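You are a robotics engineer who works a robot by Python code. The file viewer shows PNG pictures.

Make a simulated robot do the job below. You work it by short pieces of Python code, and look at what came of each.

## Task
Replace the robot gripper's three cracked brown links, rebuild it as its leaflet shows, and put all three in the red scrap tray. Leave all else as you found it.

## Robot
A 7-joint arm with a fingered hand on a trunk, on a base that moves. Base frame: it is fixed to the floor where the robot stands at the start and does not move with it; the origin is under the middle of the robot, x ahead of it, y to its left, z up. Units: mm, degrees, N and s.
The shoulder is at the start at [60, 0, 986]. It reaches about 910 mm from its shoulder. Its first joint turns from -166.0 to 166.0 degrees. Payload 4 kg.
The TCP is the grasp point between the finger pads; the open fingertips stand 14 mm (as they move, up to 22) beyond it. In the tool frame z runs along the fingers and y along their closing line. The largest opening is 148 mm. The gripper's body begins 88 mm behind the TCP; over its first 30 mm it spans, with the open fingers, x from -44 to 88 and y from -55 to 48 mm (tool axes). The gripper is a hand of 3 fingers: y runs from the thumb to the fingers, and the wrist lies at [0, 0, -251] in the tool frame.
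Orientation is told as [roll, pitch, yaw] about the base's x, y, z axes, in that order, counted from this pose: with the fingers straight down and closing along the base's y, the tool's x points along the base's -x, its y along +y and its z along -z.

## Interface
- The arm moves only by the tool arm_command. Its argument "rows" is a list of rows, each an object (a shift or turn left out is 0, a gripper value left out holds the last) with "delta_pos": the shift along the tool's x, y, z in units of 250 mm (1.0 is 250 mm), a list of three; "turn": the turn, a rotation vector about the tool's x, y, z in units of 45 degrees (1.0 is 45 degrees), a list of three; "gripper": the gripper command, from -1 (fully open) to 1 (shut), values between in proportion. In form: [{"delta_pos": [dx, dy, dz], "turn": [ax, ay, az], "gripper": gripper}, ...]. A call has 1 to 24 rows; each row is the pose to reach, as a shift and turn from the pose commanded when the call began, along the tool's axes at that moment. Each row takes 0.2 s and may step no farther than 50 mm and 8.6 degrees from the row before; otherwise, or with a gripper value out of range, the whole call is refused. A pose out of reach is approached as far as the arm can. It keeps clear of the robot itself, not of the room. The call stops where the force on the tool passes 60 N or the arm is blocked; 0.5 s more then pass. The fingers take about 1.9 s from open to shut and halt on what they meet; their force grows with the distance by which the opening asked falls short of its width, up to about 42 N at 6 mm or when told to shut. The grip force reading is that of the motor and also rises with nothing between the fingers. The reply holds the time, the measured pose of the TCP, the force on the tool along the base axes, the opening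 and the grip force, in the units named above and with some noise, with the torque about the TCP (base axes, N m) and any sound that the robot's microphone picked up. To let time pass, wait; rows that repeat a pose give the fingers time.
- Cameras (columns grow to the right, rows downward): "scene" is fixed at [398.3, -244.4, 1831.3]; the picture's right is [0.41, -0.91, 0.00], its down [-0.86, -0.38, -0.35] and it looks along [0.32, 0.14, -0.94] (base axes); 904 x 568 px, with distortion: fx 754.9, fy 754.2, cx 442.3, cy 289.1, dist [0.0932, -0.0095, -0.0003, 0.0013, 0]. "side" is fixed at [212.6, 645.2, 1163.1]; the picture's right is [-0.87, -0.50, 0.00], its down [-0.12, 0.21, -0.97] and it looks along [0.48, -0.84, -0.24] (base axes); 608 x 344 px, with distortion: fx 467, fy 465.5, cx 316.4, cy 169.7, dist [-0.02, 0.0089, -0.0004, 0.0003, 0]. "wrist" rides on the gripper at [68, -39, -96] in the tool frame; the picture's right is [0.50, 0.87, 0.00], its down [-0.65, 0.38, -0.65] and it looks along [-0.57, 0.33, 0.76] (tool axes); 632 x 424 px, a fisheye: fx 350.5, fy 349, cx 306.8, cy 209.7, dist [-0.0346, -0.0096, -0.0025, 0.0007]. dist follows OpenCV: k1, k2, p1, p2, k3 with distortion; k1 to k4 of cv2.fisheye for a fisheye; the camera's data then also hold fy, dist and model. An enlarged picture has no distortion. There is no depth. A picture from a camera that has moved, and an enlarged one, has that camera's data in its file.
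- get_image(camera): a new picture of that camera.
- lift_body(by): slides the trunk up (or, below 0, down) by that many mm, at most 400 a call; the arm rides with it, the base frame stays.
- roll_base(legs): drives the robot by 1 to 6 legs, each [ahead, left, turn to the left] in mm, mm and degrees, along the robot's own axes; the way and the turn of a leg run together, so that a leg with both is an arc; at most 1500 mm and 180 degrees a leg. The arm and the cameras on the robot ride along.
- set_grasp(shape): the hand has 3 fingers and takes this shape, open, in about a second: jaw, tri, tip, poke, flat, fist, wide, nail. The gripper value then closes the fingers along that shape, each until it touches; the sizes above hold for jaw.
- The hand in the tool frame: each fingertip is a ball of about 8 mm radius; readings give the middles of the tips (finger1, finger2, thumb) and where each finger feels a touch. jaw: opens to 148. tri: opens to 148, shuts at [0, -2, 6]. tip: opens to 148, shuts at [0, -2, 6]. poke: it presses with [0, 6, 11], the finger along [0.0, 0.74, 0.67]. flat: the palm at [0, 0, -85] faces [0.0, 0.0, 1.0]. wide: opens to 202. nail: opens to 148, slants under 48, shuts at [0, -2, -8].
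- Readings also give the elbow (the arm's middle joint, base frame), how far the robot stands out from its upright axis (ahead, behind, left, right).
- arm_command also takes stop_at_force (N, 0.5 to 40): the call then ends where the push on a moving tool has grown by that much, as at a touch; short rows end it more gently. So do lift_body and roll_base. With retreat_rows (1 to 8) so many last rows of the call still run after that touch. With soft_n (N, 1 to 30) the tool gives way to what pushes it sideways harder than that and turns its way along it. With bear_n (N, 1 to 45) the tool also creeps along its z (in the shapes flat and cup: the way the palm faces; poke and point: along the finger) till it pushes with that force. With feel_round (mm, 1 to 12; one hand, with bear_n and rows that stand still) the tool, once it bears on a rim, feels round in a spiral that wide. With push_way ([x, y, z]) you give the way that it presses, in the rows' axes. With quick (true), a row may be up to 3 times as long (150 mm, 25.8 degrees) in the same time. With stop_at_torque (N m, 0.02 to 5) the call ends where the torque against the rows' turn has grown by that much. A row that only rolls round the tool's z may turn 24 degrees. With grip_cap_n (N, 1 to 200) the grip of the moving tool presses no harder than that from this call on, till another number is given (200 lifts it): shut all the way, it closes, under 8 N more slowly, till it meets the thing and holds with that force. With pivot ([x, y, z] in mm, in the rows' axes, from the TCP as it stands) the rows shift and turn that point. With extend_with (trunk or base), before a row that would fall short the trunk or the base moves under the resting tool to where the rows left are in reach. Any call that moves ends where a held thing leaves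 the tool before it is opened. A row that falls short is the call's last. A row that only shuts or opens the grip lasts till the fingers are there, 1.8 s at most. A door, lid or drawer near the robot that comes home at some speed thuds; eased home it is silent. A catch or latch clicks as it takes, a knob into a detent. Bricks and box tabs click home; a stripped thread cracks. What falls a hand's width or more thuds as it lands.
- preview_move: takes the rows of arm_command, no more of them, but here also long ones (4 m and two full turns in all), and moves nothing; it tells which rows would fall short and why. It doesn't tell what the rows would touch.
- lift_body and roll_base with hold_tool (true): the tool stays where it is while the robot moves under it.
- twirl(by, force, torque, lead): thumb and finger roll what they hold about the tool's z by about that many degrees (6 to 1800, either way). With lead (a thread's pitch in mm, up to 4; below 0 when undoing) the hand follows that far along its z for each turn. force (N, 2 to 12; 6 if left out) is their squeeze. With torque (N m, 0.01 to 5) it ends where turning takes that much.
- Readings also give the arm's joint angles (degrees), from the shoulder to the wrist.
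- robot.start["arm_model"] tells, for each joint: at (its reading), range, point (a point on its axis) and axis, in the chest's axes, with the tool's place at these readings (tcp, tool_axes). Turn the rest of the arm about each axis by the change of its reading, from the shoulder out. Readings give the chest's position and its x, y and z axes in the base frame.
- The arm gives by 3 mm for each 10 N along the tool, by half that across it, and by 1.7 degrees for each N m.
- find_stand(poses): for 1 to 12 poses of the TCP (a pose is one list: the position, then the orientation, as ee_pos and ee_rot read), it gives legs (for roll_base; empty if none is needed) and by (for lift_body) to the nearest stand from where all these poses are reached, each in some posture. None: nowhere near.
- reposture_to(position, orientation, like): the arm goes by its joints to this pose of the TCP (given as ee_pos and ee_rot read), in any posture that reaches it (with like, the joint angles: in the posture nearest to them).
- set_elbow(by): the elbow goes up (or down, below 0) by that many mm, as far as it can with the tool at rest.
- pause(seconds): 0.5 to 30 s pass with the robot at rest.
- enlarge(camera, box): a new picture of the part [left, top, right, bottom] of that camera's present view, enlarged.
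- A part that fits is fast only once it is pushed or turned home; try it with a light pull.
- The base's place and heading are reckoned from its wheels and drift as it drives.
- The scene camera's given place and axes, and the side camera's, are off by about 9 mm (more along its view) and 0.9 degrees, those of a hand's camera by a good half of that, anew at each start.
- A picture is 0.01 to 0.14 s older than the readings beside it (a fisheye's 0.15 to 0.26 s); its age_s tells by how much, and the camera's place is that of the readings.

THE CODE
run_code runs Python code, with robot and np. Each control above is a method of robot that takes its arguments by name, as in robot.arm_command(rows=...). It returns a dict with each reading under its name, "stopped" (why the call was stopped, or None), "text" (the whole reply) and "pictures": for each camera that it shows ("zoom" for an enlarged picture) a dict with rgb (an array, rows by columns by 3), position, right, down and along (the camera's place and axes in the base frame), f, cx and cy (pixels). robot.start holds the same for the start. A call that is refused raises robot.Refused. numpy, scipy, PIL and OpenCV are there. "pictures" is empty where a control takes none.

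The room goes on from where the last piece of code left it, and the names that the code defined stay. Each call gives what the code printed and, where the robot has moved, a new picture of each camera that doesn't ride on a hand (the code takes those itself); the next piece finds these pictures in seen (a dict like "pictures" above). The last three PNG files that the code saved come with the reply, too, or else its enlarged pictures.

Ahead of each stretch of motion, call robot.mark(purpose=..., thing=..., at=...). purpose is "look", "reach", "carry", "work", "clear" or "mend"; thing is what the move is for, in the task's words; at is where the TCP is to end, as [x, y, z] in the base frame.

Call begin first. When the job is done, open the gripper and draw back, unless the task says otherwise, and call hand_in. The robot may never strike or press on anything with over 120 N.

Request:
begin()

```text
The code runs in /workdir/runs/start0.
time_s: 0.0
ee_pos: [334.4, -296.8, 1133.6]
ee_rot: [0.1, -0.1, -0.1]
wrist_force: [0.2, 0.0, -0.2]
moment: [0.0, 0.01, -0.01]
gripper_width: 147.9
gripper_force: 0.1
shape: jaw
fingertips: [[71.2, 41.4, 6.4], [-71.4, 40.5, 5.6], [-0.6, -82.4, 5.7]]
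joint angles: [57.9, 8.9, 12.7, 75.1, -1.9, 96.2, -135.5]
elbow: [114.0, -70.8, 1312.8]
trunk travel left (down, up): [-421.0, 169.0]
robot x, y, heading: [3.0, -2.3, 0.3]
stands out: [417.0, 285.0, 313.0, 388.0]
chest position: [-0.9, 0.1, 985.2]
chest axes: [[1.0, 0.0, 0.0], [0.0, 1.0, 0.0], [0.0, 0.0, 1.0]]
at 0 s; pictures: scene, side
```

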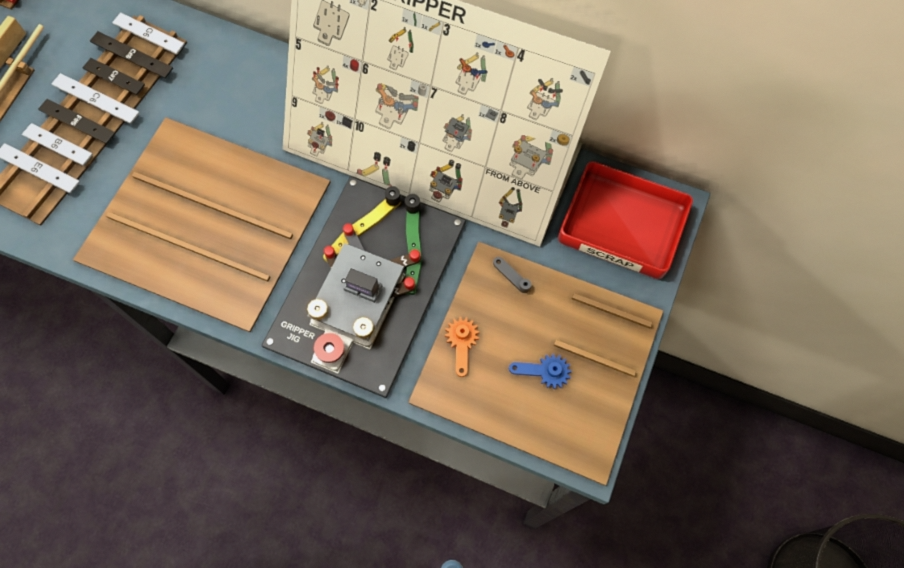

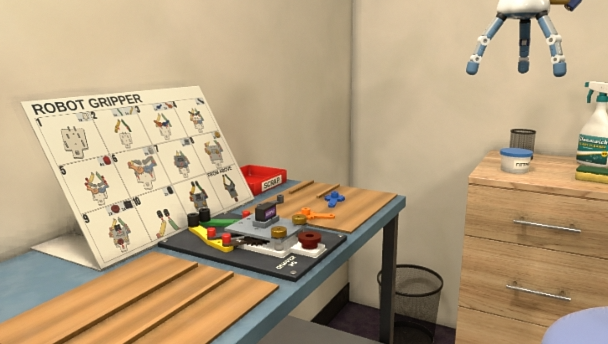

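```python
from PIL import Image
import os
print(os.getcwd())
print(robot.start.keys())
print(robot.start['arm_model'])
def save(p,name):
    Image.fromarray(np.asarray(p['rgb']).astype('uint8')).save(name)
r=robot.enlarge(camera='scene',box=[270,0,620,250]); print(r['text']); z=r['pictures']['zoom']; print(z['rgb'].shape, {k:v for k,v in z.items() if k!='rgb'}); save(z,'a.png')
r=robot.enlarge(camera='scene',box=[250,170,480,400]); save(r['pictures']['zoom'],'b.png')
r=robot.enlarge(camera='side',box=[10,80,260,280]); save(r['pictures']['zoom'],'c.png')
```

```text
/workdir/runs/start0
dict_keys(['stopped', 'text', 'time_s', 'ee_pos', 'ee_rot', 'wrist_force', 'moment', 'gripper_width', 'gripper_force', 'shape', 'fingertips', 'joint angles', 'elbow', 'trunk travel left (down, up)', 'robot x, y, heading', 'stands out', 'chest position', 'chest axes', 'pictures', 'arm_model'])
{'at': [57.89, 8.9, 12.69, 75.1, -1.94, 96.2, -135.5], 'range': [[-164.0, 164.0], [-84.0, 118.0], [-147.0, 147.0], [2.0, 147.0], [-164.0, 164.0], [-115.0, 115.0], [-172.0, 172.0]], 'point': [[60.0, 0.0, -161.7], [60.0, 0.0, 0.2], [68.3, -13.2, 100.0], [113.2, -69.6, 327.2], [181.5, -141.1, 374.7], [334.6, -297.2, 398.5], [334.6, -297.2, 328.5]], 'axis': [[0.0, 0.0, -1.0], [0.847, 0.5315, 0.0], [0.0822, -0.131, 0.988], [0.711, 0.7024, 0.034], [0.696, -0.7098, 0.1082], [0.714, 0.7002, 0.0003], [0.0004, 0.0, -1.0]], 'slides': [False, False, False, False, False, False, False], 'tcp': [334.7, -297.2, 147.8], 'tool_axes': [[-1.0, 0.0011, -0.0004], [0.0011, 1.0, 0.0], [0.0004, 0.0, -1.0]]}
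2.31 times; it has an f, cx and cy of its own
(571, 904, 3) {'position': array([ 398.3, -244.4, 1831.3]), 'right': array([ 0.4098, -0.9122,  0.    ]), 'down': array([-0.8554, -0.3843, -0.3473]), 'along': array([ 0.3168,  0.1423, -0.9378]), 'f': 1746.9, 'cx': 446.1, 'cy': 660.6, 'age_s': 0.097}
at 0 s; pictures: a.png, b.png, c.png
```

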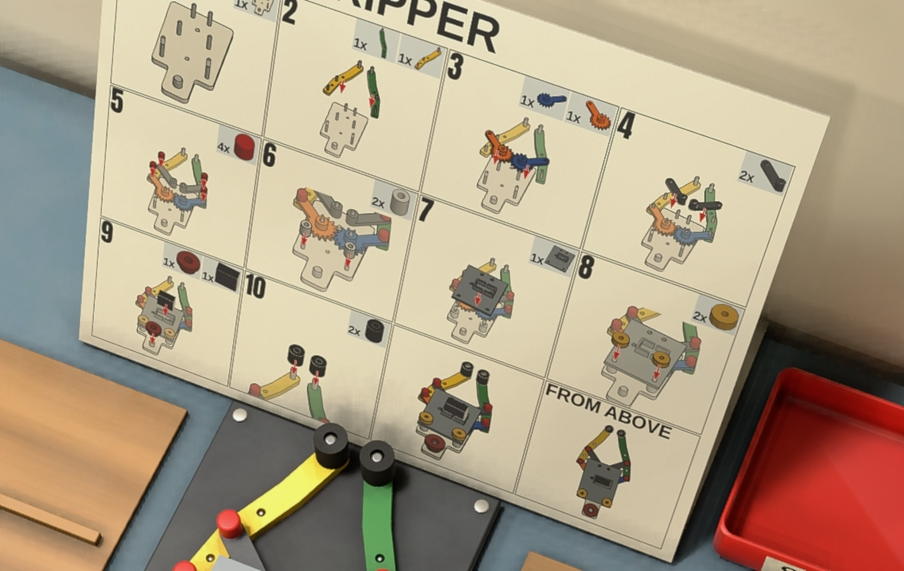

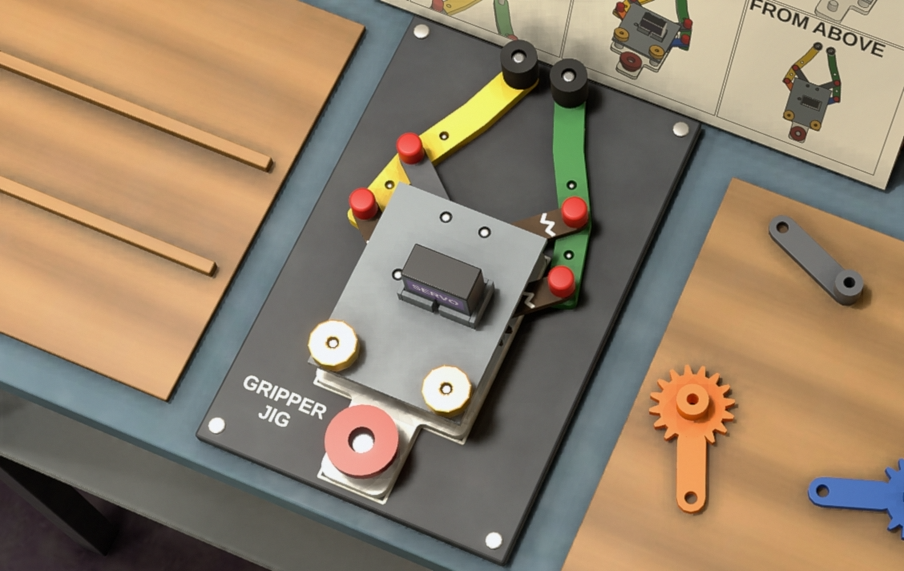

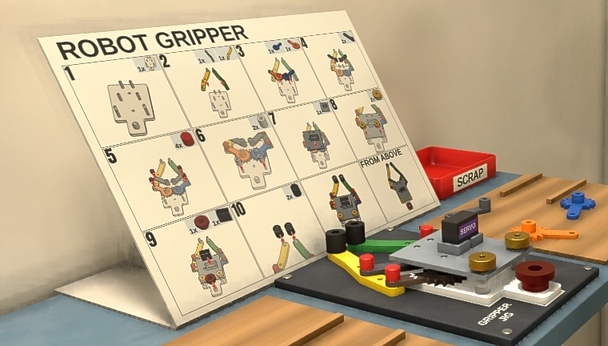

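```python
def zoom(cam,box,name=None):
    r=robot.enlarge(camera=cam,box=[int(round(b)) for b in box]); z=r['pictures']['zoom']
    if name: save(z,name)
    return z
def zc(cam,c,w,name=None):
    asp={'scene':568/904,'side':344/608,'wrist':424/632}[cam]
    return zoom(cam,[c[0]-w/2,c[1]-w*asp/2,c[0]+w/2,c[1]+w*asp/2],name)
zc('scene',(365,47),150,'a.png');zc('scene',(475,60),150,'b.png');zc('scene',(548,88),130,'c.png')
```

```text
at 0 s; pictures: a.png, b.png, c.png
```

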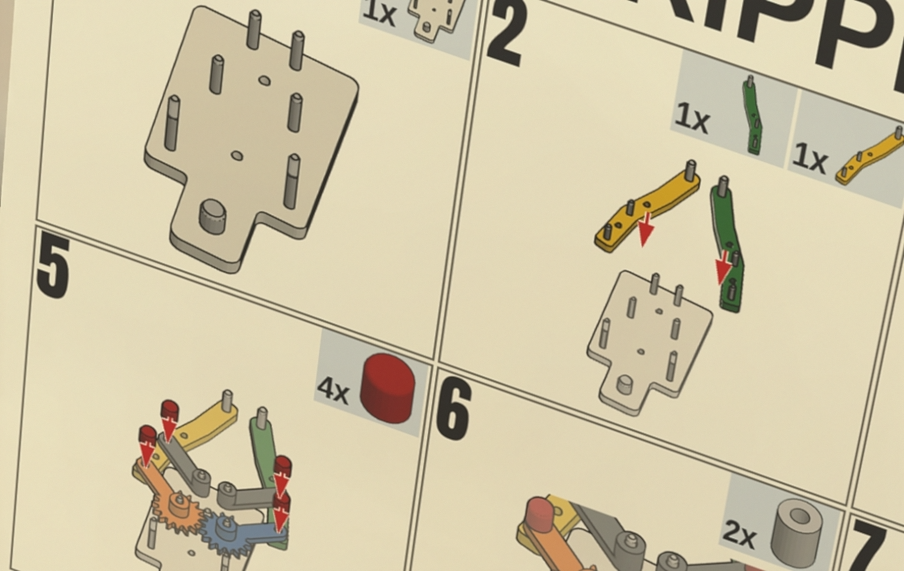

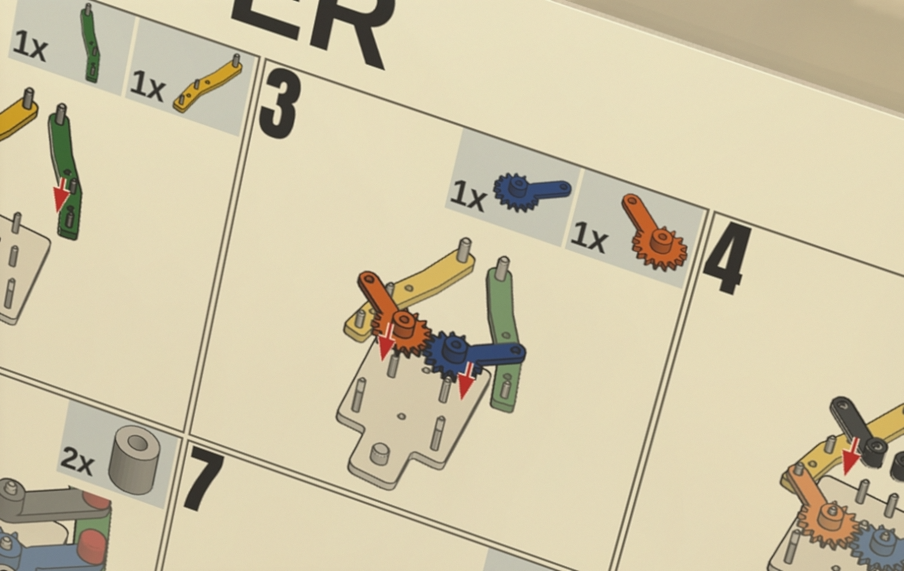

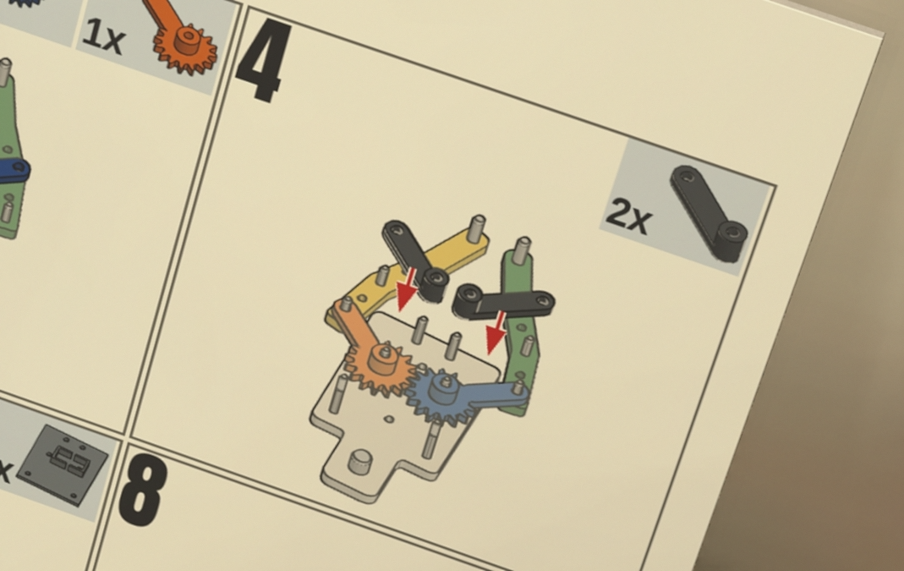

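```python
zc('scene',(360,100),150,'a.png');zc('scene',(495,140),150,'b.png');zc('scene',(360,150),150,'c.png')
```

```text
at 0 s; pictures: a.png, b.png, c.png
```

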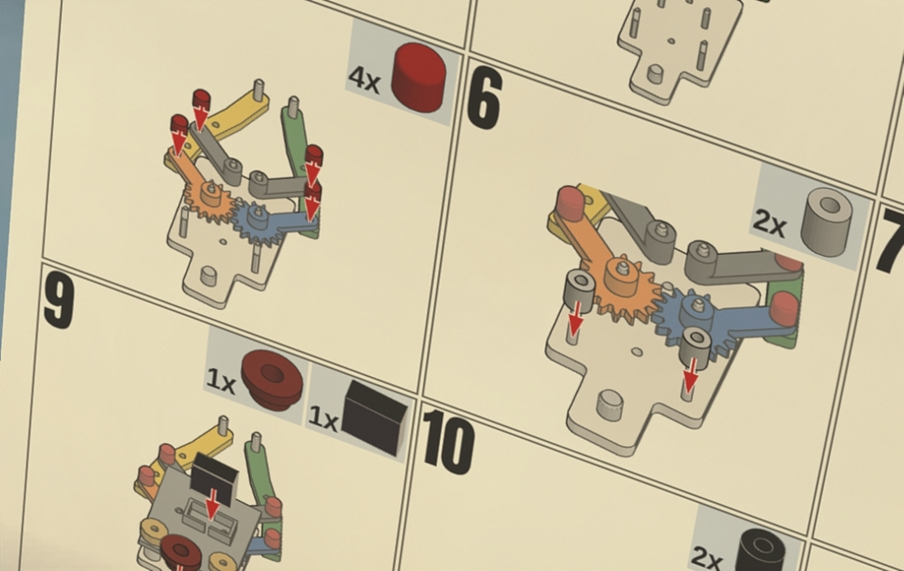

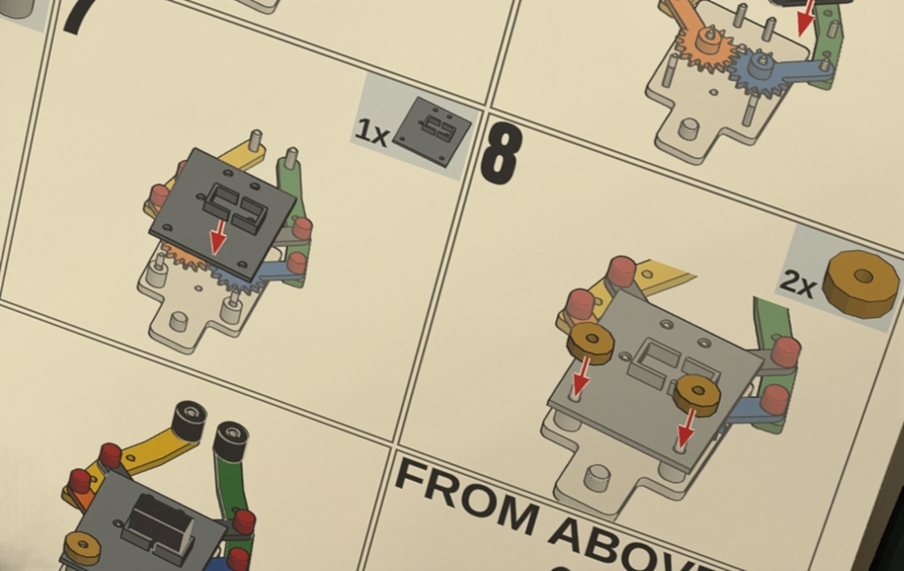

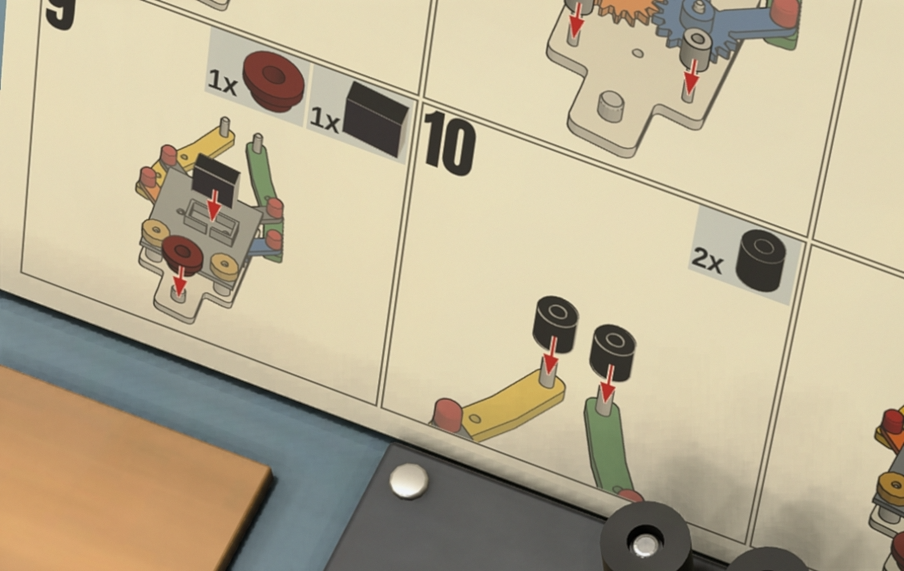

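```python
zc('scene',(485,195),150,'a.png');zc('scene',(370,255),150,'b.png');zc('scene',(355,325),150,'c.png')
```

```text
at 0 s; pictures: a.png, b.png, c.png
```

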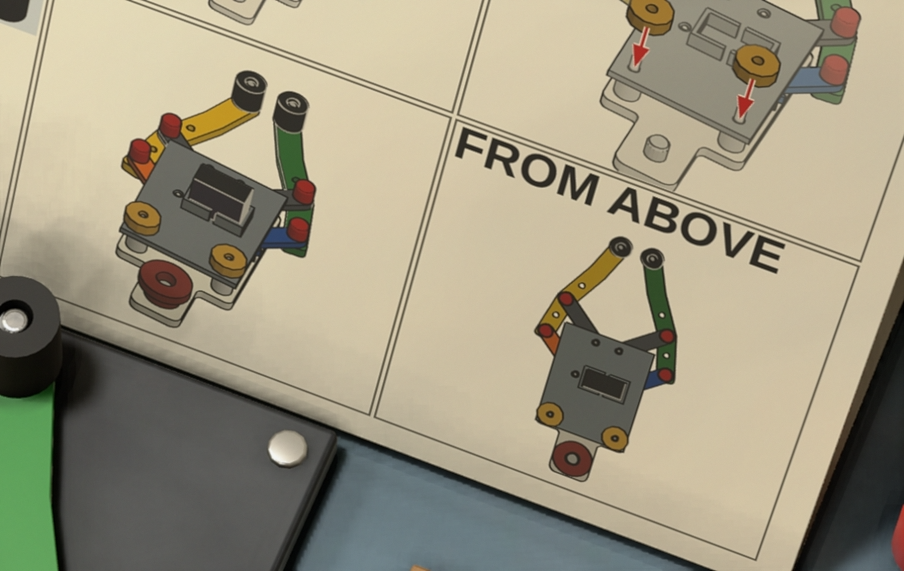

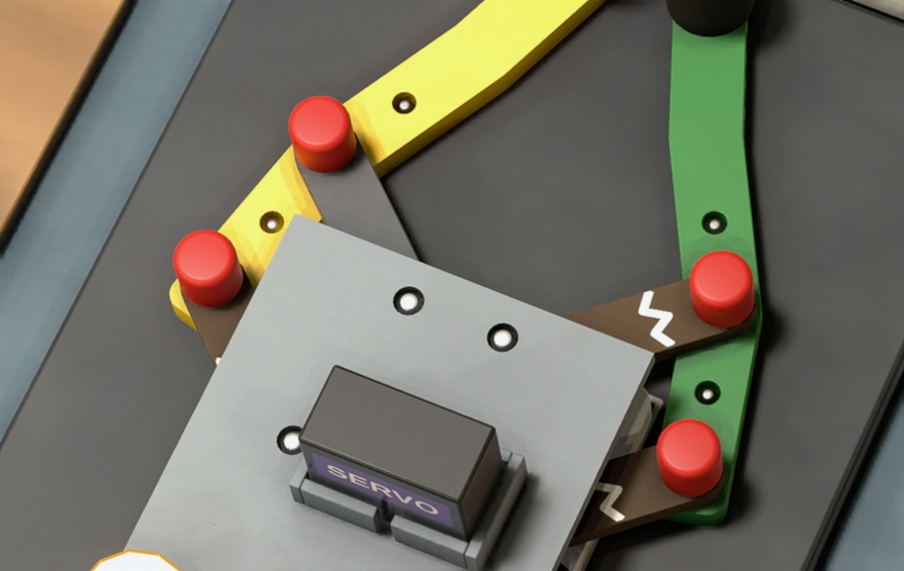

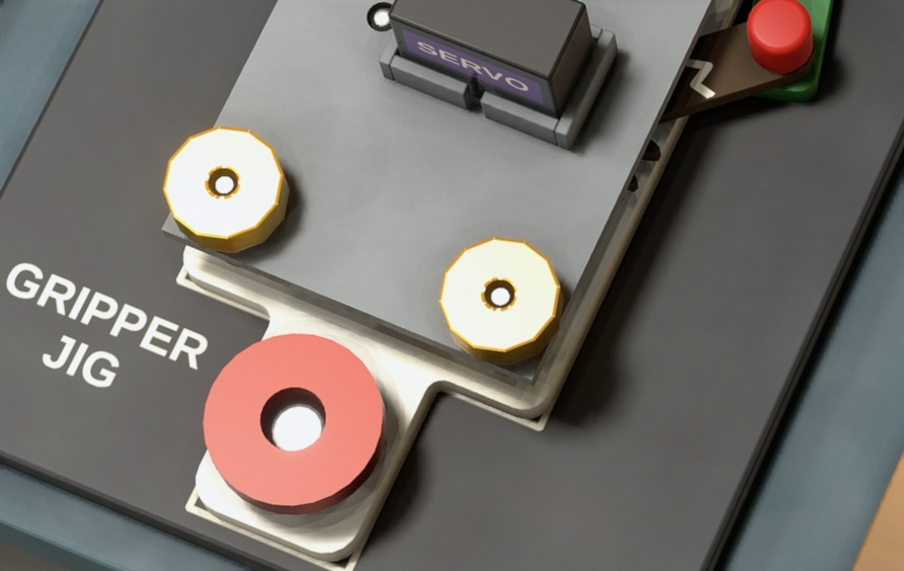

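```python
zc('side',(235,230),110,'a.png');zc('side',(290,235),110,'b.png');zc('side',(310,205),110,'c.png')
```

```text
at 0 s; pictures: a.png, b.png, c.png
```

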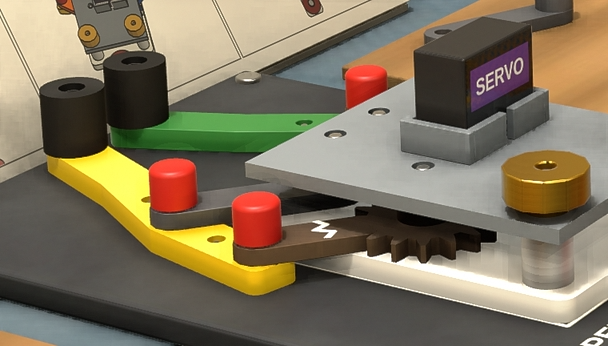

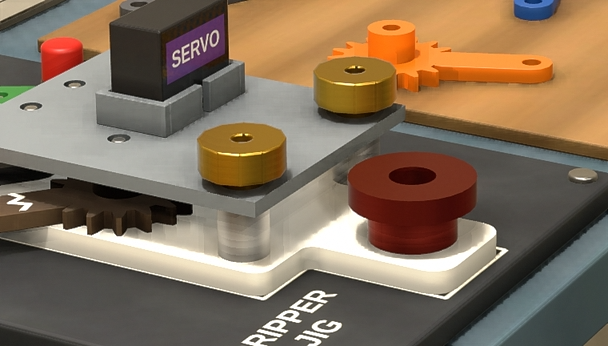

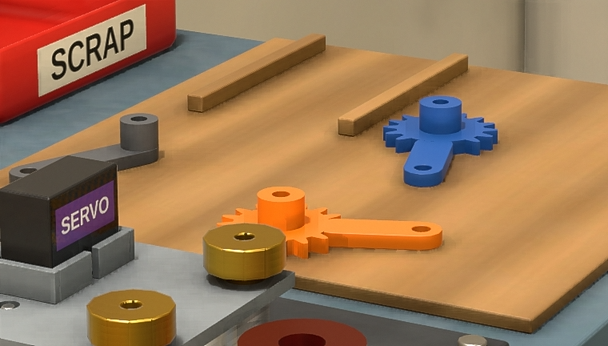

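```python
import cv2, pickle
from scipy.spatial.transform import Rotation as Rot
from scipy.optimize import least_squares
np.set_printoptions(precision=2,suppress=True,linewidth=160)
def camR(p): return np.array([p['right'],p['down'],p['along']],float)
def ray(p,uv):
    u,v=uv
    if p.get('dist') is not None and np.any(p.get('dist')):
        K=np.array([[p['f'],0,p['cx']],[0,p.get('fy',p['f']),p['cy']],[0,0,1.]])
        pt=np.array([[[u,v]]],float)
        if 'fish' in str(p.get('model')): n=cv2.fisheye.undistortPoints(pt,K,np.array(p['dist'],float))[0,0]
        else: n=cv2.undistortPoints(pt,K,np.array(p['dist'],float))[0,0]
    else: n=[(u-p['cx'])/p['f'],(v-p['cy'])/p.get('fy',p['f'])]
    d=camR(p).T@np.array([n[0],n[1],1.]); return np.array(p['position'],float),d/np.linalg.norm(d)
def proj(p,X):
    X=np.atleast_2d(np.array(X,float)); c=(X-np.array(p['position']))@camR(p).T
    if p.get('dist') is not None and np.any(p.get('dist')):
        K=np.array([[p['f'],0,p['cx']],[0,p.get('fy',p['f']),p['cy']],[0,0,1.]])
        if 'fish' in str(p.get('model')): o=cv2.fisheye.projectPoints(c[None],np.zeros(3),np.zeros(3),K,np.array(p['dist'],float))[0][0]
        else: o=cv2.projectPoints(c,np.zeros(3),np.zeros(3),K,np.array(p['dist'],float))[0][:,0]
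    else: o=np.c_[p['f']*c[:,0]/c[:,2]+p['cx'],p.get('fy',p['f'])*c[:,1]/c[:,2]+p['cy']]
    return o if len(o)>1 else o[0]
def atz(p,uv,z):
    o,d=ray(p,uv); return o+d*(z-o[2])/d[2]
def tri(obs):
    A=np.zeros((3,3));b=np.zeros(3);rs=[ray(p,uv) for p,uv in obs]
    for o,d in rs:
        M=np.eye(3)-np.outer(d,d);A+=M;b+=M@o
    X=np.linalg.solve(A,b); return X,[round(float(np.linalg.norm(np.cross(X-o,d))),2) for o,d in rs]
S1=zc('scene',(370,255),150);S2=zc('scene',(355,325),150)
D1=zc('side',(235,230),110);D2=zc('side',(290,235),110);D3=zc('side',(310,205),110)
for n,a,b in [('capYrear',(S1,(205,257)),(D1,(257,200))),('capYfront',(S1,(320,123)),(D1,(173,167))),('capGfront',(S1,(722,279)),(D1,(366,71))),
 ('holeL',(S1,(408,300)),(D1,(335,134))),('holeR',(S1,(502,337)),(D1,(379,112))),('holeG',(S1,(291,440)),(D1,(422,166))),
 ('nutL',(S2,(223,181)),(D2,(242,138))),('nutR',(S2,(499,293)),(D2,(354,69))),('flange',(S2,(293,418)),(D2,(413,177))),
 ('plateFL',(S1,(296,214)),(D1,(246,165))),('plateRL',(S2,(162,230)),(D2,(254,205)))]:
    print(n,*tri([a,b]))
print({k:v for k,v in robot.start['pictures']['scene'].items() if k!='rgb'})
w=robot.get_image(camera='wrist'); W=w['pictures']['wrist']; print({k:v for k,v in W.items() if k!='rgb'}); save(W,'a.png')
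```

```text
capYrear [716.59  72.11 860.99] [2.76, 2.76]
capYfront [758.38  63.51 860.72] [3.11, 3.11]
capGfront [760.89 -39.28 861.88] [3.37, 3.37]
holeL [724.85  23.3  865.33] [2.88, 2.88]
holeR [725.37  -0.47 865.4 ] [2.81, 2.81]
holeG [682.97  32.12 865.34] [2.73, 2.73]
nutL [629.27  41.93 879.51] [2.0, 2.0]
nutR [631.03 -25.15 880.37] [2.23, 2.23]
flange [590.37   7.15 862.77] [1.66, 1.66]
plateFL [733.9   56.88 864.06] [2.8, 2.8]
plateRL [617.19  53.55 864.54] [2.16, 2.16]
{'position': array([ 398.3, -244.4, 1831.3]), 'right': array([ 0.41, -0.91,  0.  ]), 'down': array([-0.86, -0.38, -0.35]), 'along': array([ 0.32,  0.14, -0.94]), 'f': 754.9, 'cx': 442.3, 'cy': 289.1, 'fy': 754.2, 'dist': array([ 0.09, -0.01, -0.  ,  0.  ,  0.  ]), 'model': 'radial', 'age_s': 0.097}
{'position': array([ 267.2, -338.3, 1230.2]), 'right': array([-0.5 ,  0.87, -0.  ]), 'down': array([0.66, 0.38, 0.65]), 'along': array([ 0.57,  0.33, -0.76]), 'f': 350.5, 'cx': 306.8, 'cy': 209.7, 'fy': 349.0, 'dist': array([-0.03, -0.01, -0.  ,  0.  ]), 'model': 'fisheye', 'age_s': 0.22}
at 0 s; pictures: a.png
```

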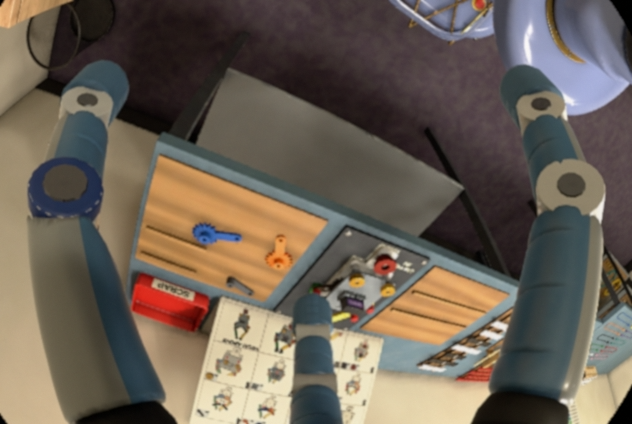

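```python
S3=zc('scene',(500,355),150,'a.png');S4=zc('scene',(520,275),150,'b.png')
S5=zoom('scene',[60,100,360,340],'c.png')
```

```text
at 0 s; pictures: a.png, b.png, c.png
```

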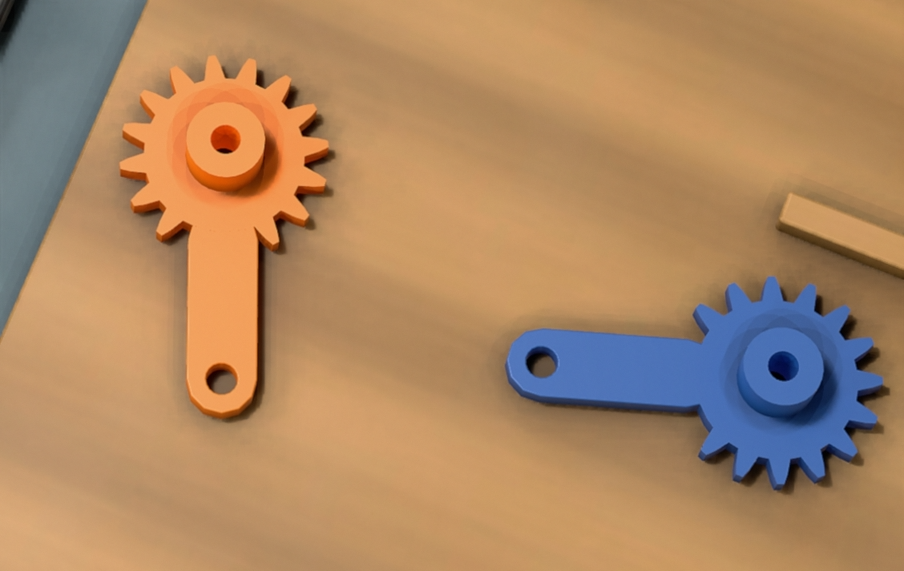

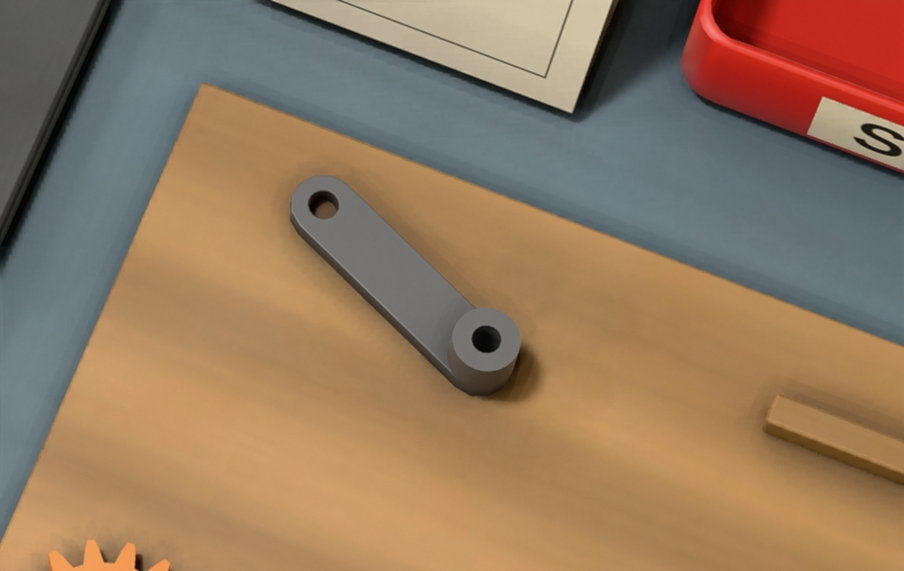

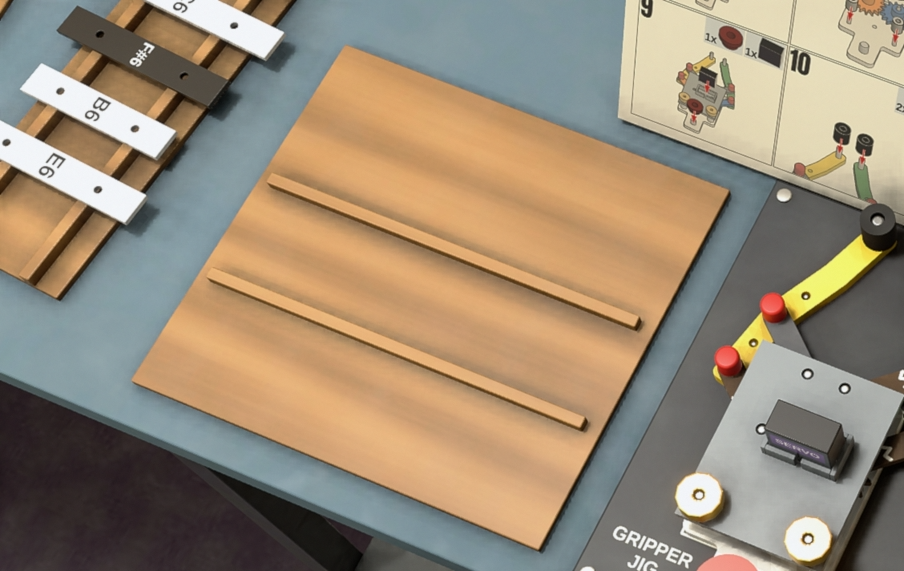

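```python
D4=zoom('side',[0,220,300,344],'a.png');D5=zoom('side',[230,150,420,260],'b.png')
D6=zoom('side',[440,0,608,95],'c.png')
```

```text
at 0 s; pictures: a.png, b.png, c.png
```

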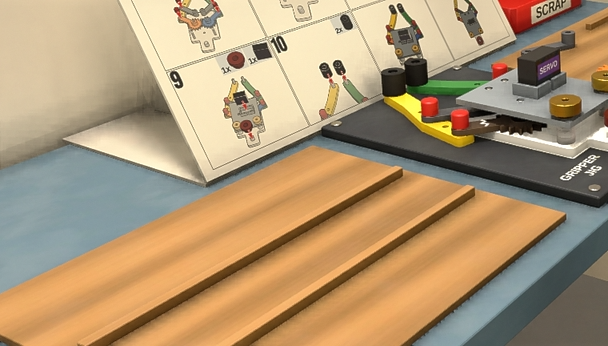

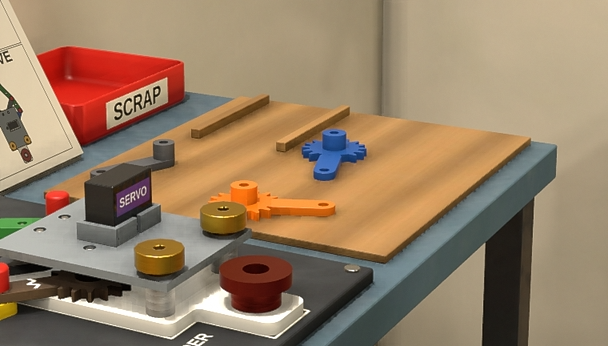

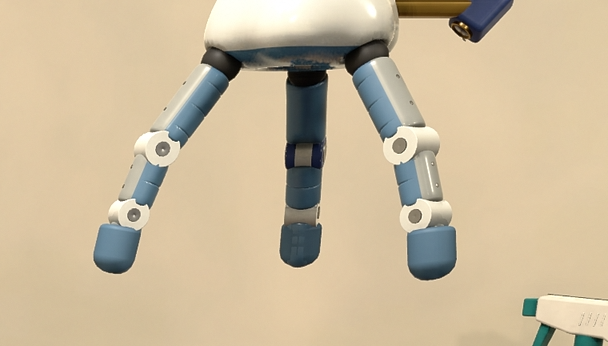

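```python
D7=zc('side',(500,58),101,'a.png');D8=zc('side',(545,58),101,'b.png')
W1=zoom('wrist',[0,30,200,230],'c.png')
for n,a,b in [('orHub',(S3,(225,139)),(D3,(281,193))),('orHole',(S3,(221,378)),(D3,(421,229))),('blHub',(S3,(783,364)),(D3,(440,101))),('blHole',(S3,(541,361)),(D3,(423,168))),
 ('grHub',(S4,(486,339)),(D3,(139,119))),('grHole',(S4,(323,204)),(D5,(99,169))),
 ('matL_fr',(S5,(729,190)),(D4,(313,146))),('matL_rr',(S5,(541,548)),(D4,(566,214))),('rail1',(S5,(638,320)),(D4,(399,168))),('rail2',(S5,(584,420)),(D4,(471,187))),
 ('matR_rl',(robot.start['pictures']['scene'],(410,402)),(D5,(387,256))),('matR_rr',(robot.start['pictures']['scene'],(607,484)),(D5,(531,138))),('tablecorner',(robot.start['pictures']['scene'],(608,499)),(D5,(556,145)))]:
    print(n,*tri([a,b]))
S0=robot.start['pictures']['scene']
for uv in [(590,161),(694,197),(668,274),(560,235)]: print('tray rim',atz(S0,uv,855))
for uv in [(283,150),(541,245),(0,243),(608,499),(709,192)]: print('table',atz(S0,uv,820))
for uv in [(345,46),(729,190),(541,548),(133,380)]: print('matL',atz(S5,uv,826))
for uv in [(270,177),(638,320),(210,271),(584,420)]: print('rails',atz(S5,uv,832))
```

```text
orHub [ 688.3  -143.74  850.22] [2.63, 2.63]
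orHole [ 640.   -164.36  838.33] [2.24, 2.24]
blHub [ 690.92 -277.06  851.32] [2.61, 2.61]
blHole [ 672.92 -227.99  838.77] [2.41, 2.41]
grHub [ 787.38 -196.03  849.81] [3.33, 3.33]
grHole [ 808.33 -147.28  839.24] [4.44, 4.44]
matL_fr [829.08 134.05 828.54] [3.39, 3.39]
matL_rr [573.78 125.06 828.37] [1.41, 1.41]
rail1 [723.66 140.28 835.77] [2.43, 2.43]
rail2 [652.43 138.02 836.15] [1.64, 1.64]
matR_rl [ 572.53 -118.86  831.09] [0.96, 0.96]
matR_rr [ 580.63 -392.57  833.38] [1.11, 1.11]
tablecorner [ 563.92 -400.79  828.24] [0.32, 0.32]
tray rim [ 998.72 -211.17  855.  ]
tray rim [1002.97 -366.1   855.  ]
tray rim [ 875.63 -370.56  855.  ]
tray rim [ 870.57 -214.42  855.  ]
table [846.64 222.96 820.  ]
table [ 861.38 -193.98  820.  ]
table [545.91 511.23 820.  ]
table [ 564.97 -402.16  820.  ]
table [1041.24 -387.76  820.  ]
matL [818.76 407.63 826.  ]
matL [827.09 132.6  826.  ]
matL [572.9 125.2 826. ]
matL [564.84 401.48 826.  ]
rails [714.97 396.58 832.  ]
rails [722.71 140.14 832.  ]
rails [644.23 395.15 832.  ]
rails [652.   138.63 832.  ]
at 0 s; pictures: a.png, b.png, c.png
```

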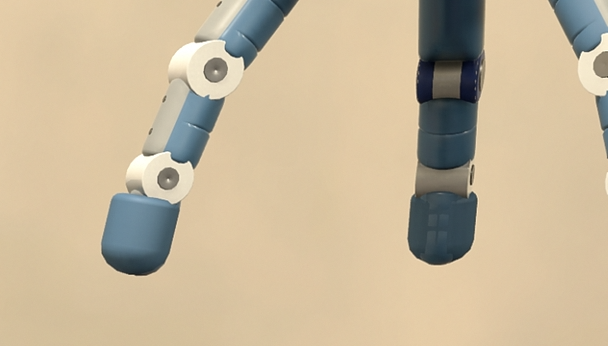

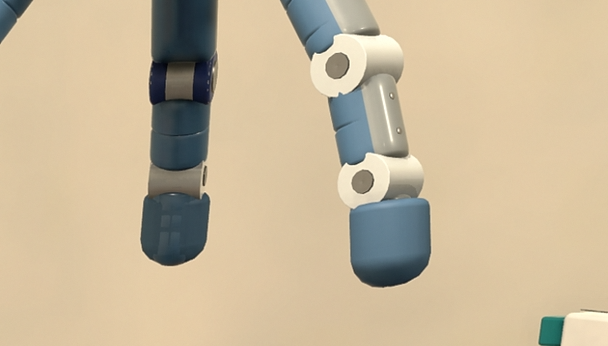

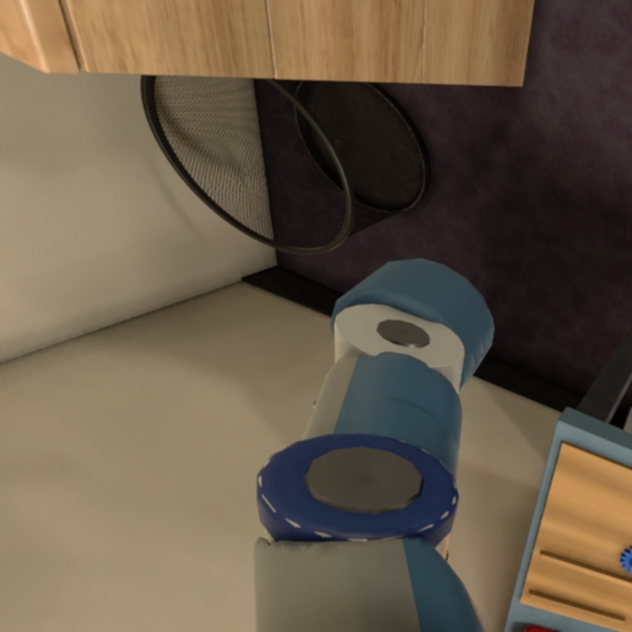

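```python
print('drawers corner floor',atz(W1,(524,85),0), 'bin',atz(W1,(362,145),0))
Sd=robot.start['pictures']['side']
print('drawer far-bottom etc',tri([(W1,(524,85)),(Sd,(457,343))]))
print('base pts',atz(W,(497,60),250),atz(W,(570,113),250),atz(W,(430,35),250))
poses=[[630,42,875,0,0,0],[760,64,860,0,0,0],[787,-196,850,0,0,0],[690,-277,850,0,0,30],[680,220,850,0,0,0],[905,-260,870,0,0,0]]
print(robot.find_stand(poses=poses))
AM=robot.start['arm_model']
R0=np.diag([-1.,1,-1])
def rpy2R(rpy): return Rot.from_euler('xyz',rpy,degrees=True).as_matrix()@R0
def R2rpy(R): return Rot.from_matrix(R@R0.T).as_euler('xyz',degrees=True)
def fk(q,chest):
    R=np.eye(3);t=np.zeros(3);pts=[]
    for i in range(7):
        a=np.array(AM['axis'][i]);a=a/np.linalg.norm(a);p=np.array(AM['point'][i])
        pts.append(R@p+t+chest)
        Ri=Rot.from_rotvec(a*np.radians(q[i]-AM['at'][i])).as_matrix()
        t=R@(p-Ri@p)+t;R=R@Ri
    return R@np.array(AM['tcp'])+t+chest,R@np.array(AM['tool_axes']).T,pts
def ik(p,R,chest,q0):
    lo,hi=np.array(AM['range']).T
    def f(q):
        a,b,_=fk(q,chest);return np.r_[a-p,Rot.from_matrix(b@R.T).as_rotvec()*300,0.01*(q-q0)]
    s=least_squares(f,np.clip(q0,lo+.1,hi-.1),bounds=(lo,hi));return s.x,np.linalg.norm(s.fun[:6])
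for P in poses+[[937,-290,870,0,0,0],[937,-290,870,0,-12,0]]:
    print(P,*ik(np.array(P[:3]),rpy2R(P[3:]),np.array([215,-80,985.]),np.array([10,20,0,75,0,90,-90.])))
```

```text
drawers corner floor [ 494.04 -774.88    0.  ] bin [  745.73 -1034.64     0.  ]
drawer far-bottom etc (array([ 453.39, -670.32,  293.17]), [13.25, 13.25])
base pts [165.72 287.66 250.  ] [ 86.2  699.83 250.  ] [247.46  57.03 250.  ]
{'stopped': None, 'text': 'legs: [[375.0, -150.0, 0.0]]\nby: -100.0', 'legs': [[375.0, -150.0, 0.0]], 'by': -100.0, 'pictures': {}}
[630, 42, 875, 0, 0, 0] [ -8.9   12.11  11.18 118.4   -3.05  49.76 -68.19] 0.0025963218047322044
[760, 64, 860, 0, 0, 0] [-12.72  32.59   5.38  89.2   -3.4   58.38 -70.97] 0.001611527655754682
[787, -196, 850, 0, 0, 0] [  14.13   36.28    2.02   84.54   -1.39   59.2  -101.79] 0.0012260196633177831
[690, -277, 850, 0, 0, 30] [  30.53   26.44    6.55  101.63   -3.68   52.14 -142.4 ] 0.002760448563445423
[680, 220, 850, 0, 0, 0] [-31.3   33.14   7.33  90.36  -4.78  56.82 -49.93] 0.0022933044564601743
[905, -260, 870, 0, 0, 0] [  16.03   72.06    0.79   12.7    -0.75   94.77 -105.86] 3.952115963763838
[937, -290, 870, 0, 0, 0] [  17.67   72.54    0.67   12.65   -0.65   90.72 -107.53] 33.6625773461532
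[937, -290, 870, 0, -12, 0] [  19.68   64.88    2.82   28.04    1.32   75.74 -108.94] 0.010121368488581138
at 0 s; pictures: scene, side
```

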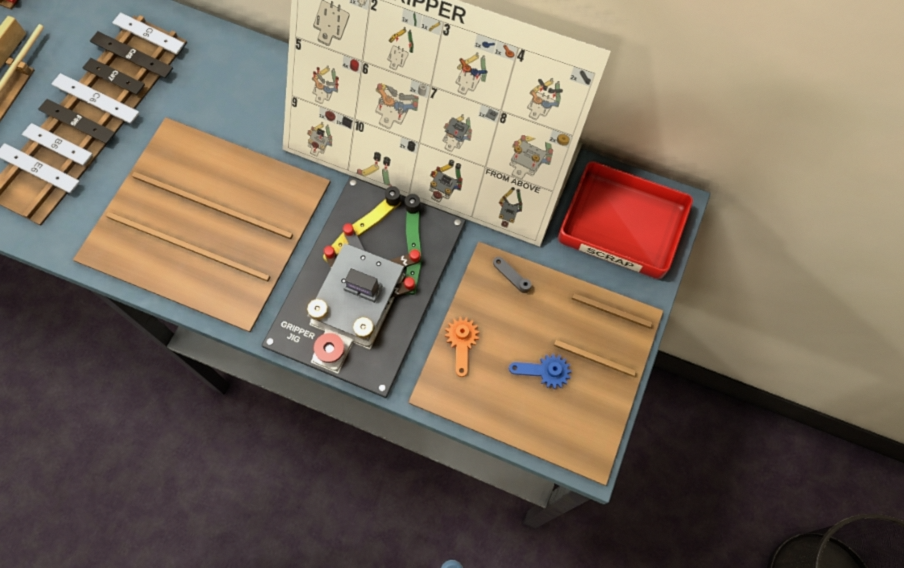

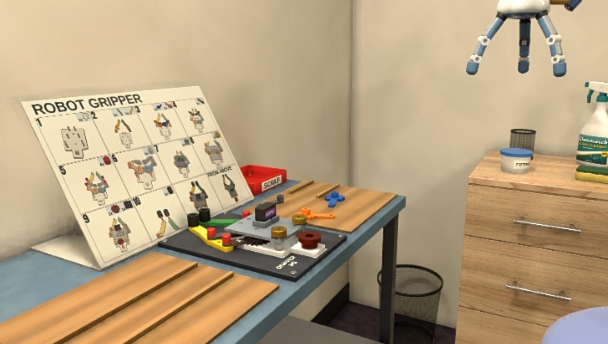

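```python
def brief(r):
    print({k:r.get(k) for k in ['time_s','stopped','ee_pos','ee_rot','wrist_force','moment','gripper_width','gripper_force']})
robot.mark(purpose='reach',thing='right thumb nut of the robot gripper',at=[564,-387,1134])
r=robot.roll_base(legs=[[230,-90,0]]); print(r['text'])
r=robot.set_grasp(shape='tip'); print(r['text'])
w=robot.get_image(camera='wrist'); print(w.keys()); print(w['text'])
save(w['pictures']['wrist'],'a.png')
```

```text
time_s: 2.1
ee_pos: [572.6, -384.7, 1133.6]
ee_rot: [0.1, -0.1, -0.1]
wrist_force: [-0.2, 0.5, 0.2]
moment: [-0.02, 0.0, 0.0]
gripper_width: 147.9
gripper_force: 0.1
shape: jaw
fingertips: [[71.2, 41.4, 6.4], [-71.4, 40.5, 5.6], [-0.6, -82.4, 5.7]]
joint angles: [57.9, 8.9, 12.7, 75.1, -2.0, 96.2, -135.5]
elbow: [350.5, -158.8, 1313.5]
trunk travel left (down, up): [-421.0, 169.0]
robot x, y, heading: [235.8, -84.6, 0.4]
stands out: [418.0, 351.0, 313.0, 388.0]
chest position: [238.2, -87.0, 985.6]
chest axes: [[1.0, -0.0007, -0.0005], [0.0007, 1.0, 0.0001], [0.0005, -0.0001, 1.0]]
time_s: 3.0
ee_pos: [571.4, -385.6, 1134.2]
ee_rot: [0.1, -0.1, -0.1]
wrist_force: [-0.3, -0.3, -0.4]
moment: [0.01, 0.01, -0.01]
gripper_width: 147.9
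gripper_force: 0.1
shape: tip
fingertips: [[71.2, 41.4, 6.4], [-71.4, 40.5, 5.6], [-0.6, -82.4, 5.7]]
joint angles: [57.9, 8.9, 12.7, 75.1, -1.9, 96.2, -135.5]
elbow: [349.8, -157.8, 1312.6]
trunk travel left (down, up): [-421.0, 169.0]
robot x, y, heading: [235.4, -84.5, 0.4]
stands out: [417.0, 351.0, 313.0, 388.0]
chest position: [238.5, -86.7, 986.5]
chest axes: [[1.0, -0.0007, 0.0], [0.0007, 1.0, 0.0], [0.0, 0.0, 1.0]]
dict_keys(['stopped', 'text', 'taken', 'pictures'])
taken
at 3 s; pictures: scene, side, a.png
```

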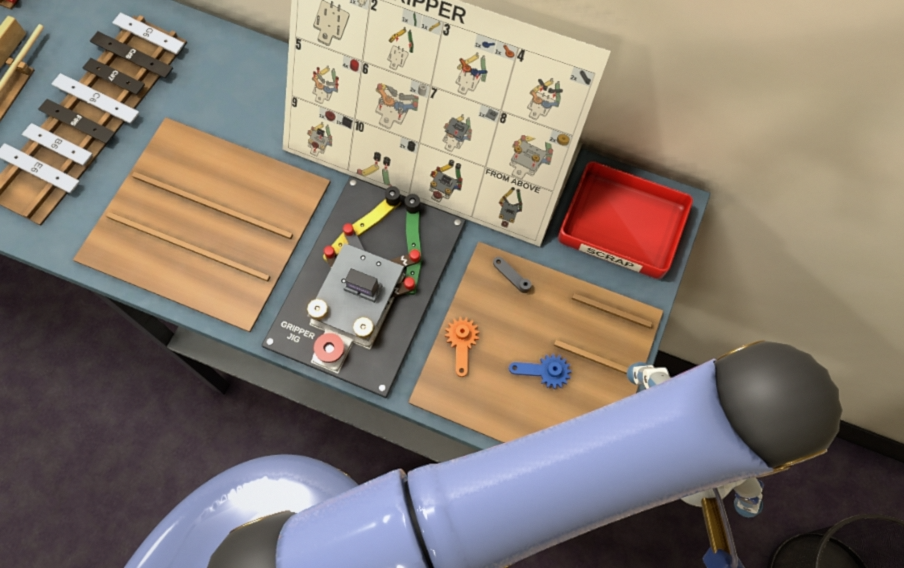

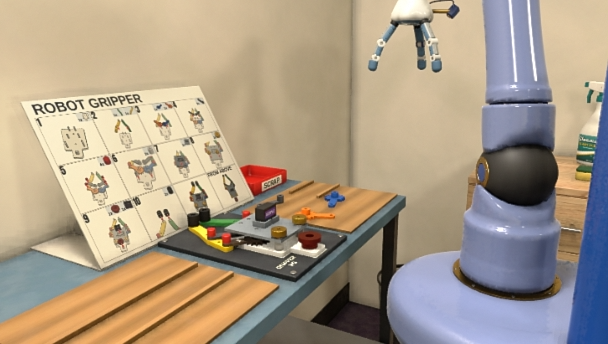

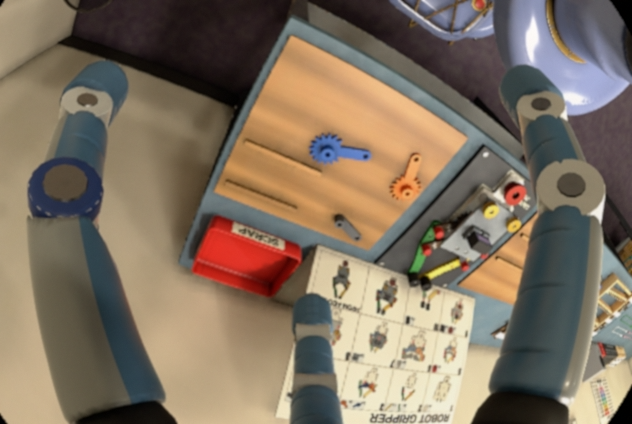

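```python
import time
t=time.time()
P=[robot.get_image(camera='wrist')['pictures']['wrist'] for i in range(6)]
print(time.time()-t)
for p in P: print(p['position'],repr(p['right'].round(5).tolist()),p['along'].round(5).tolist())
print(r['ee_pos'],r['ee_rot'])
z=zc('wrist',(450,220),160,'a.png'); print({k:(v.tolist() if hasattr(v,'tolist') else v) for k,v in z.items() if k!='rgb'})
print(robot.preview_move(rows=[{'delta_pos':[0,0,0],'turn':[0,0,2.0]}]))
```

```text
3.401193141937256
[ 503.5 -424.5 1229.8] [-0.4985, 0.8669, -0.0005] [0.5678, 0.326, -0.7559]
[ 503.5 -424.5 1229.8] [-0.4985, 0.8669, -0.0005] [0.5678, 0.326, -0.7559]
[ 503.5 -424.5 1229.8] [-0.4985, 0.8669, -0.0005] [0.5678, 0.326, -0.7559]
[ 503.5 -424.5 1229.8] [-0.4985, 0.8669, -0.0005] [0.5678, 0.326, -0.7559]
[ 503.5 -424.5 1229.8] [-0.4985, 0.8669, -0.0005] [0.5678, 0.326, -0.7559]
[ 503.5 -424.5 1229.8] [-0.4985, 0.8669, -0.0005] [0.5678, 0.326, -0.7559]
[571.4, -385.6, 1134.2] [0.1, -0.1, -0.1]
{'position': [503.5, -424.5, 1229.8], 'right': [-0.4985, 0.8669, -0.0005], 'down': [0.6551, 0.3771, 0.6547], 'along': [0.5678, 0.326, -0.7559], 'f': 1078.2, 'cx': -197.2, 'cy': 276.6, 'age_s': 0.252}
{'stopped': None, 'text': 'every row is in reach\nfingertips at the last pose, as now bent (base frame): [[613.0, -314.0, 1128.0], [612.0, -456.0, 1128.0], [490.0, -385.0, 1128.0]]', 'every row is in reach': '', 'fingertips at the last pose, as now bent (base frame)': [[613.0, -314.0, 1128.0], [612.0, -456.0, 1128.0], [490.0, -385.0, 1128.0]], 'pictures': {}}
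at 3 s; pictures: scene, side, a.png
```

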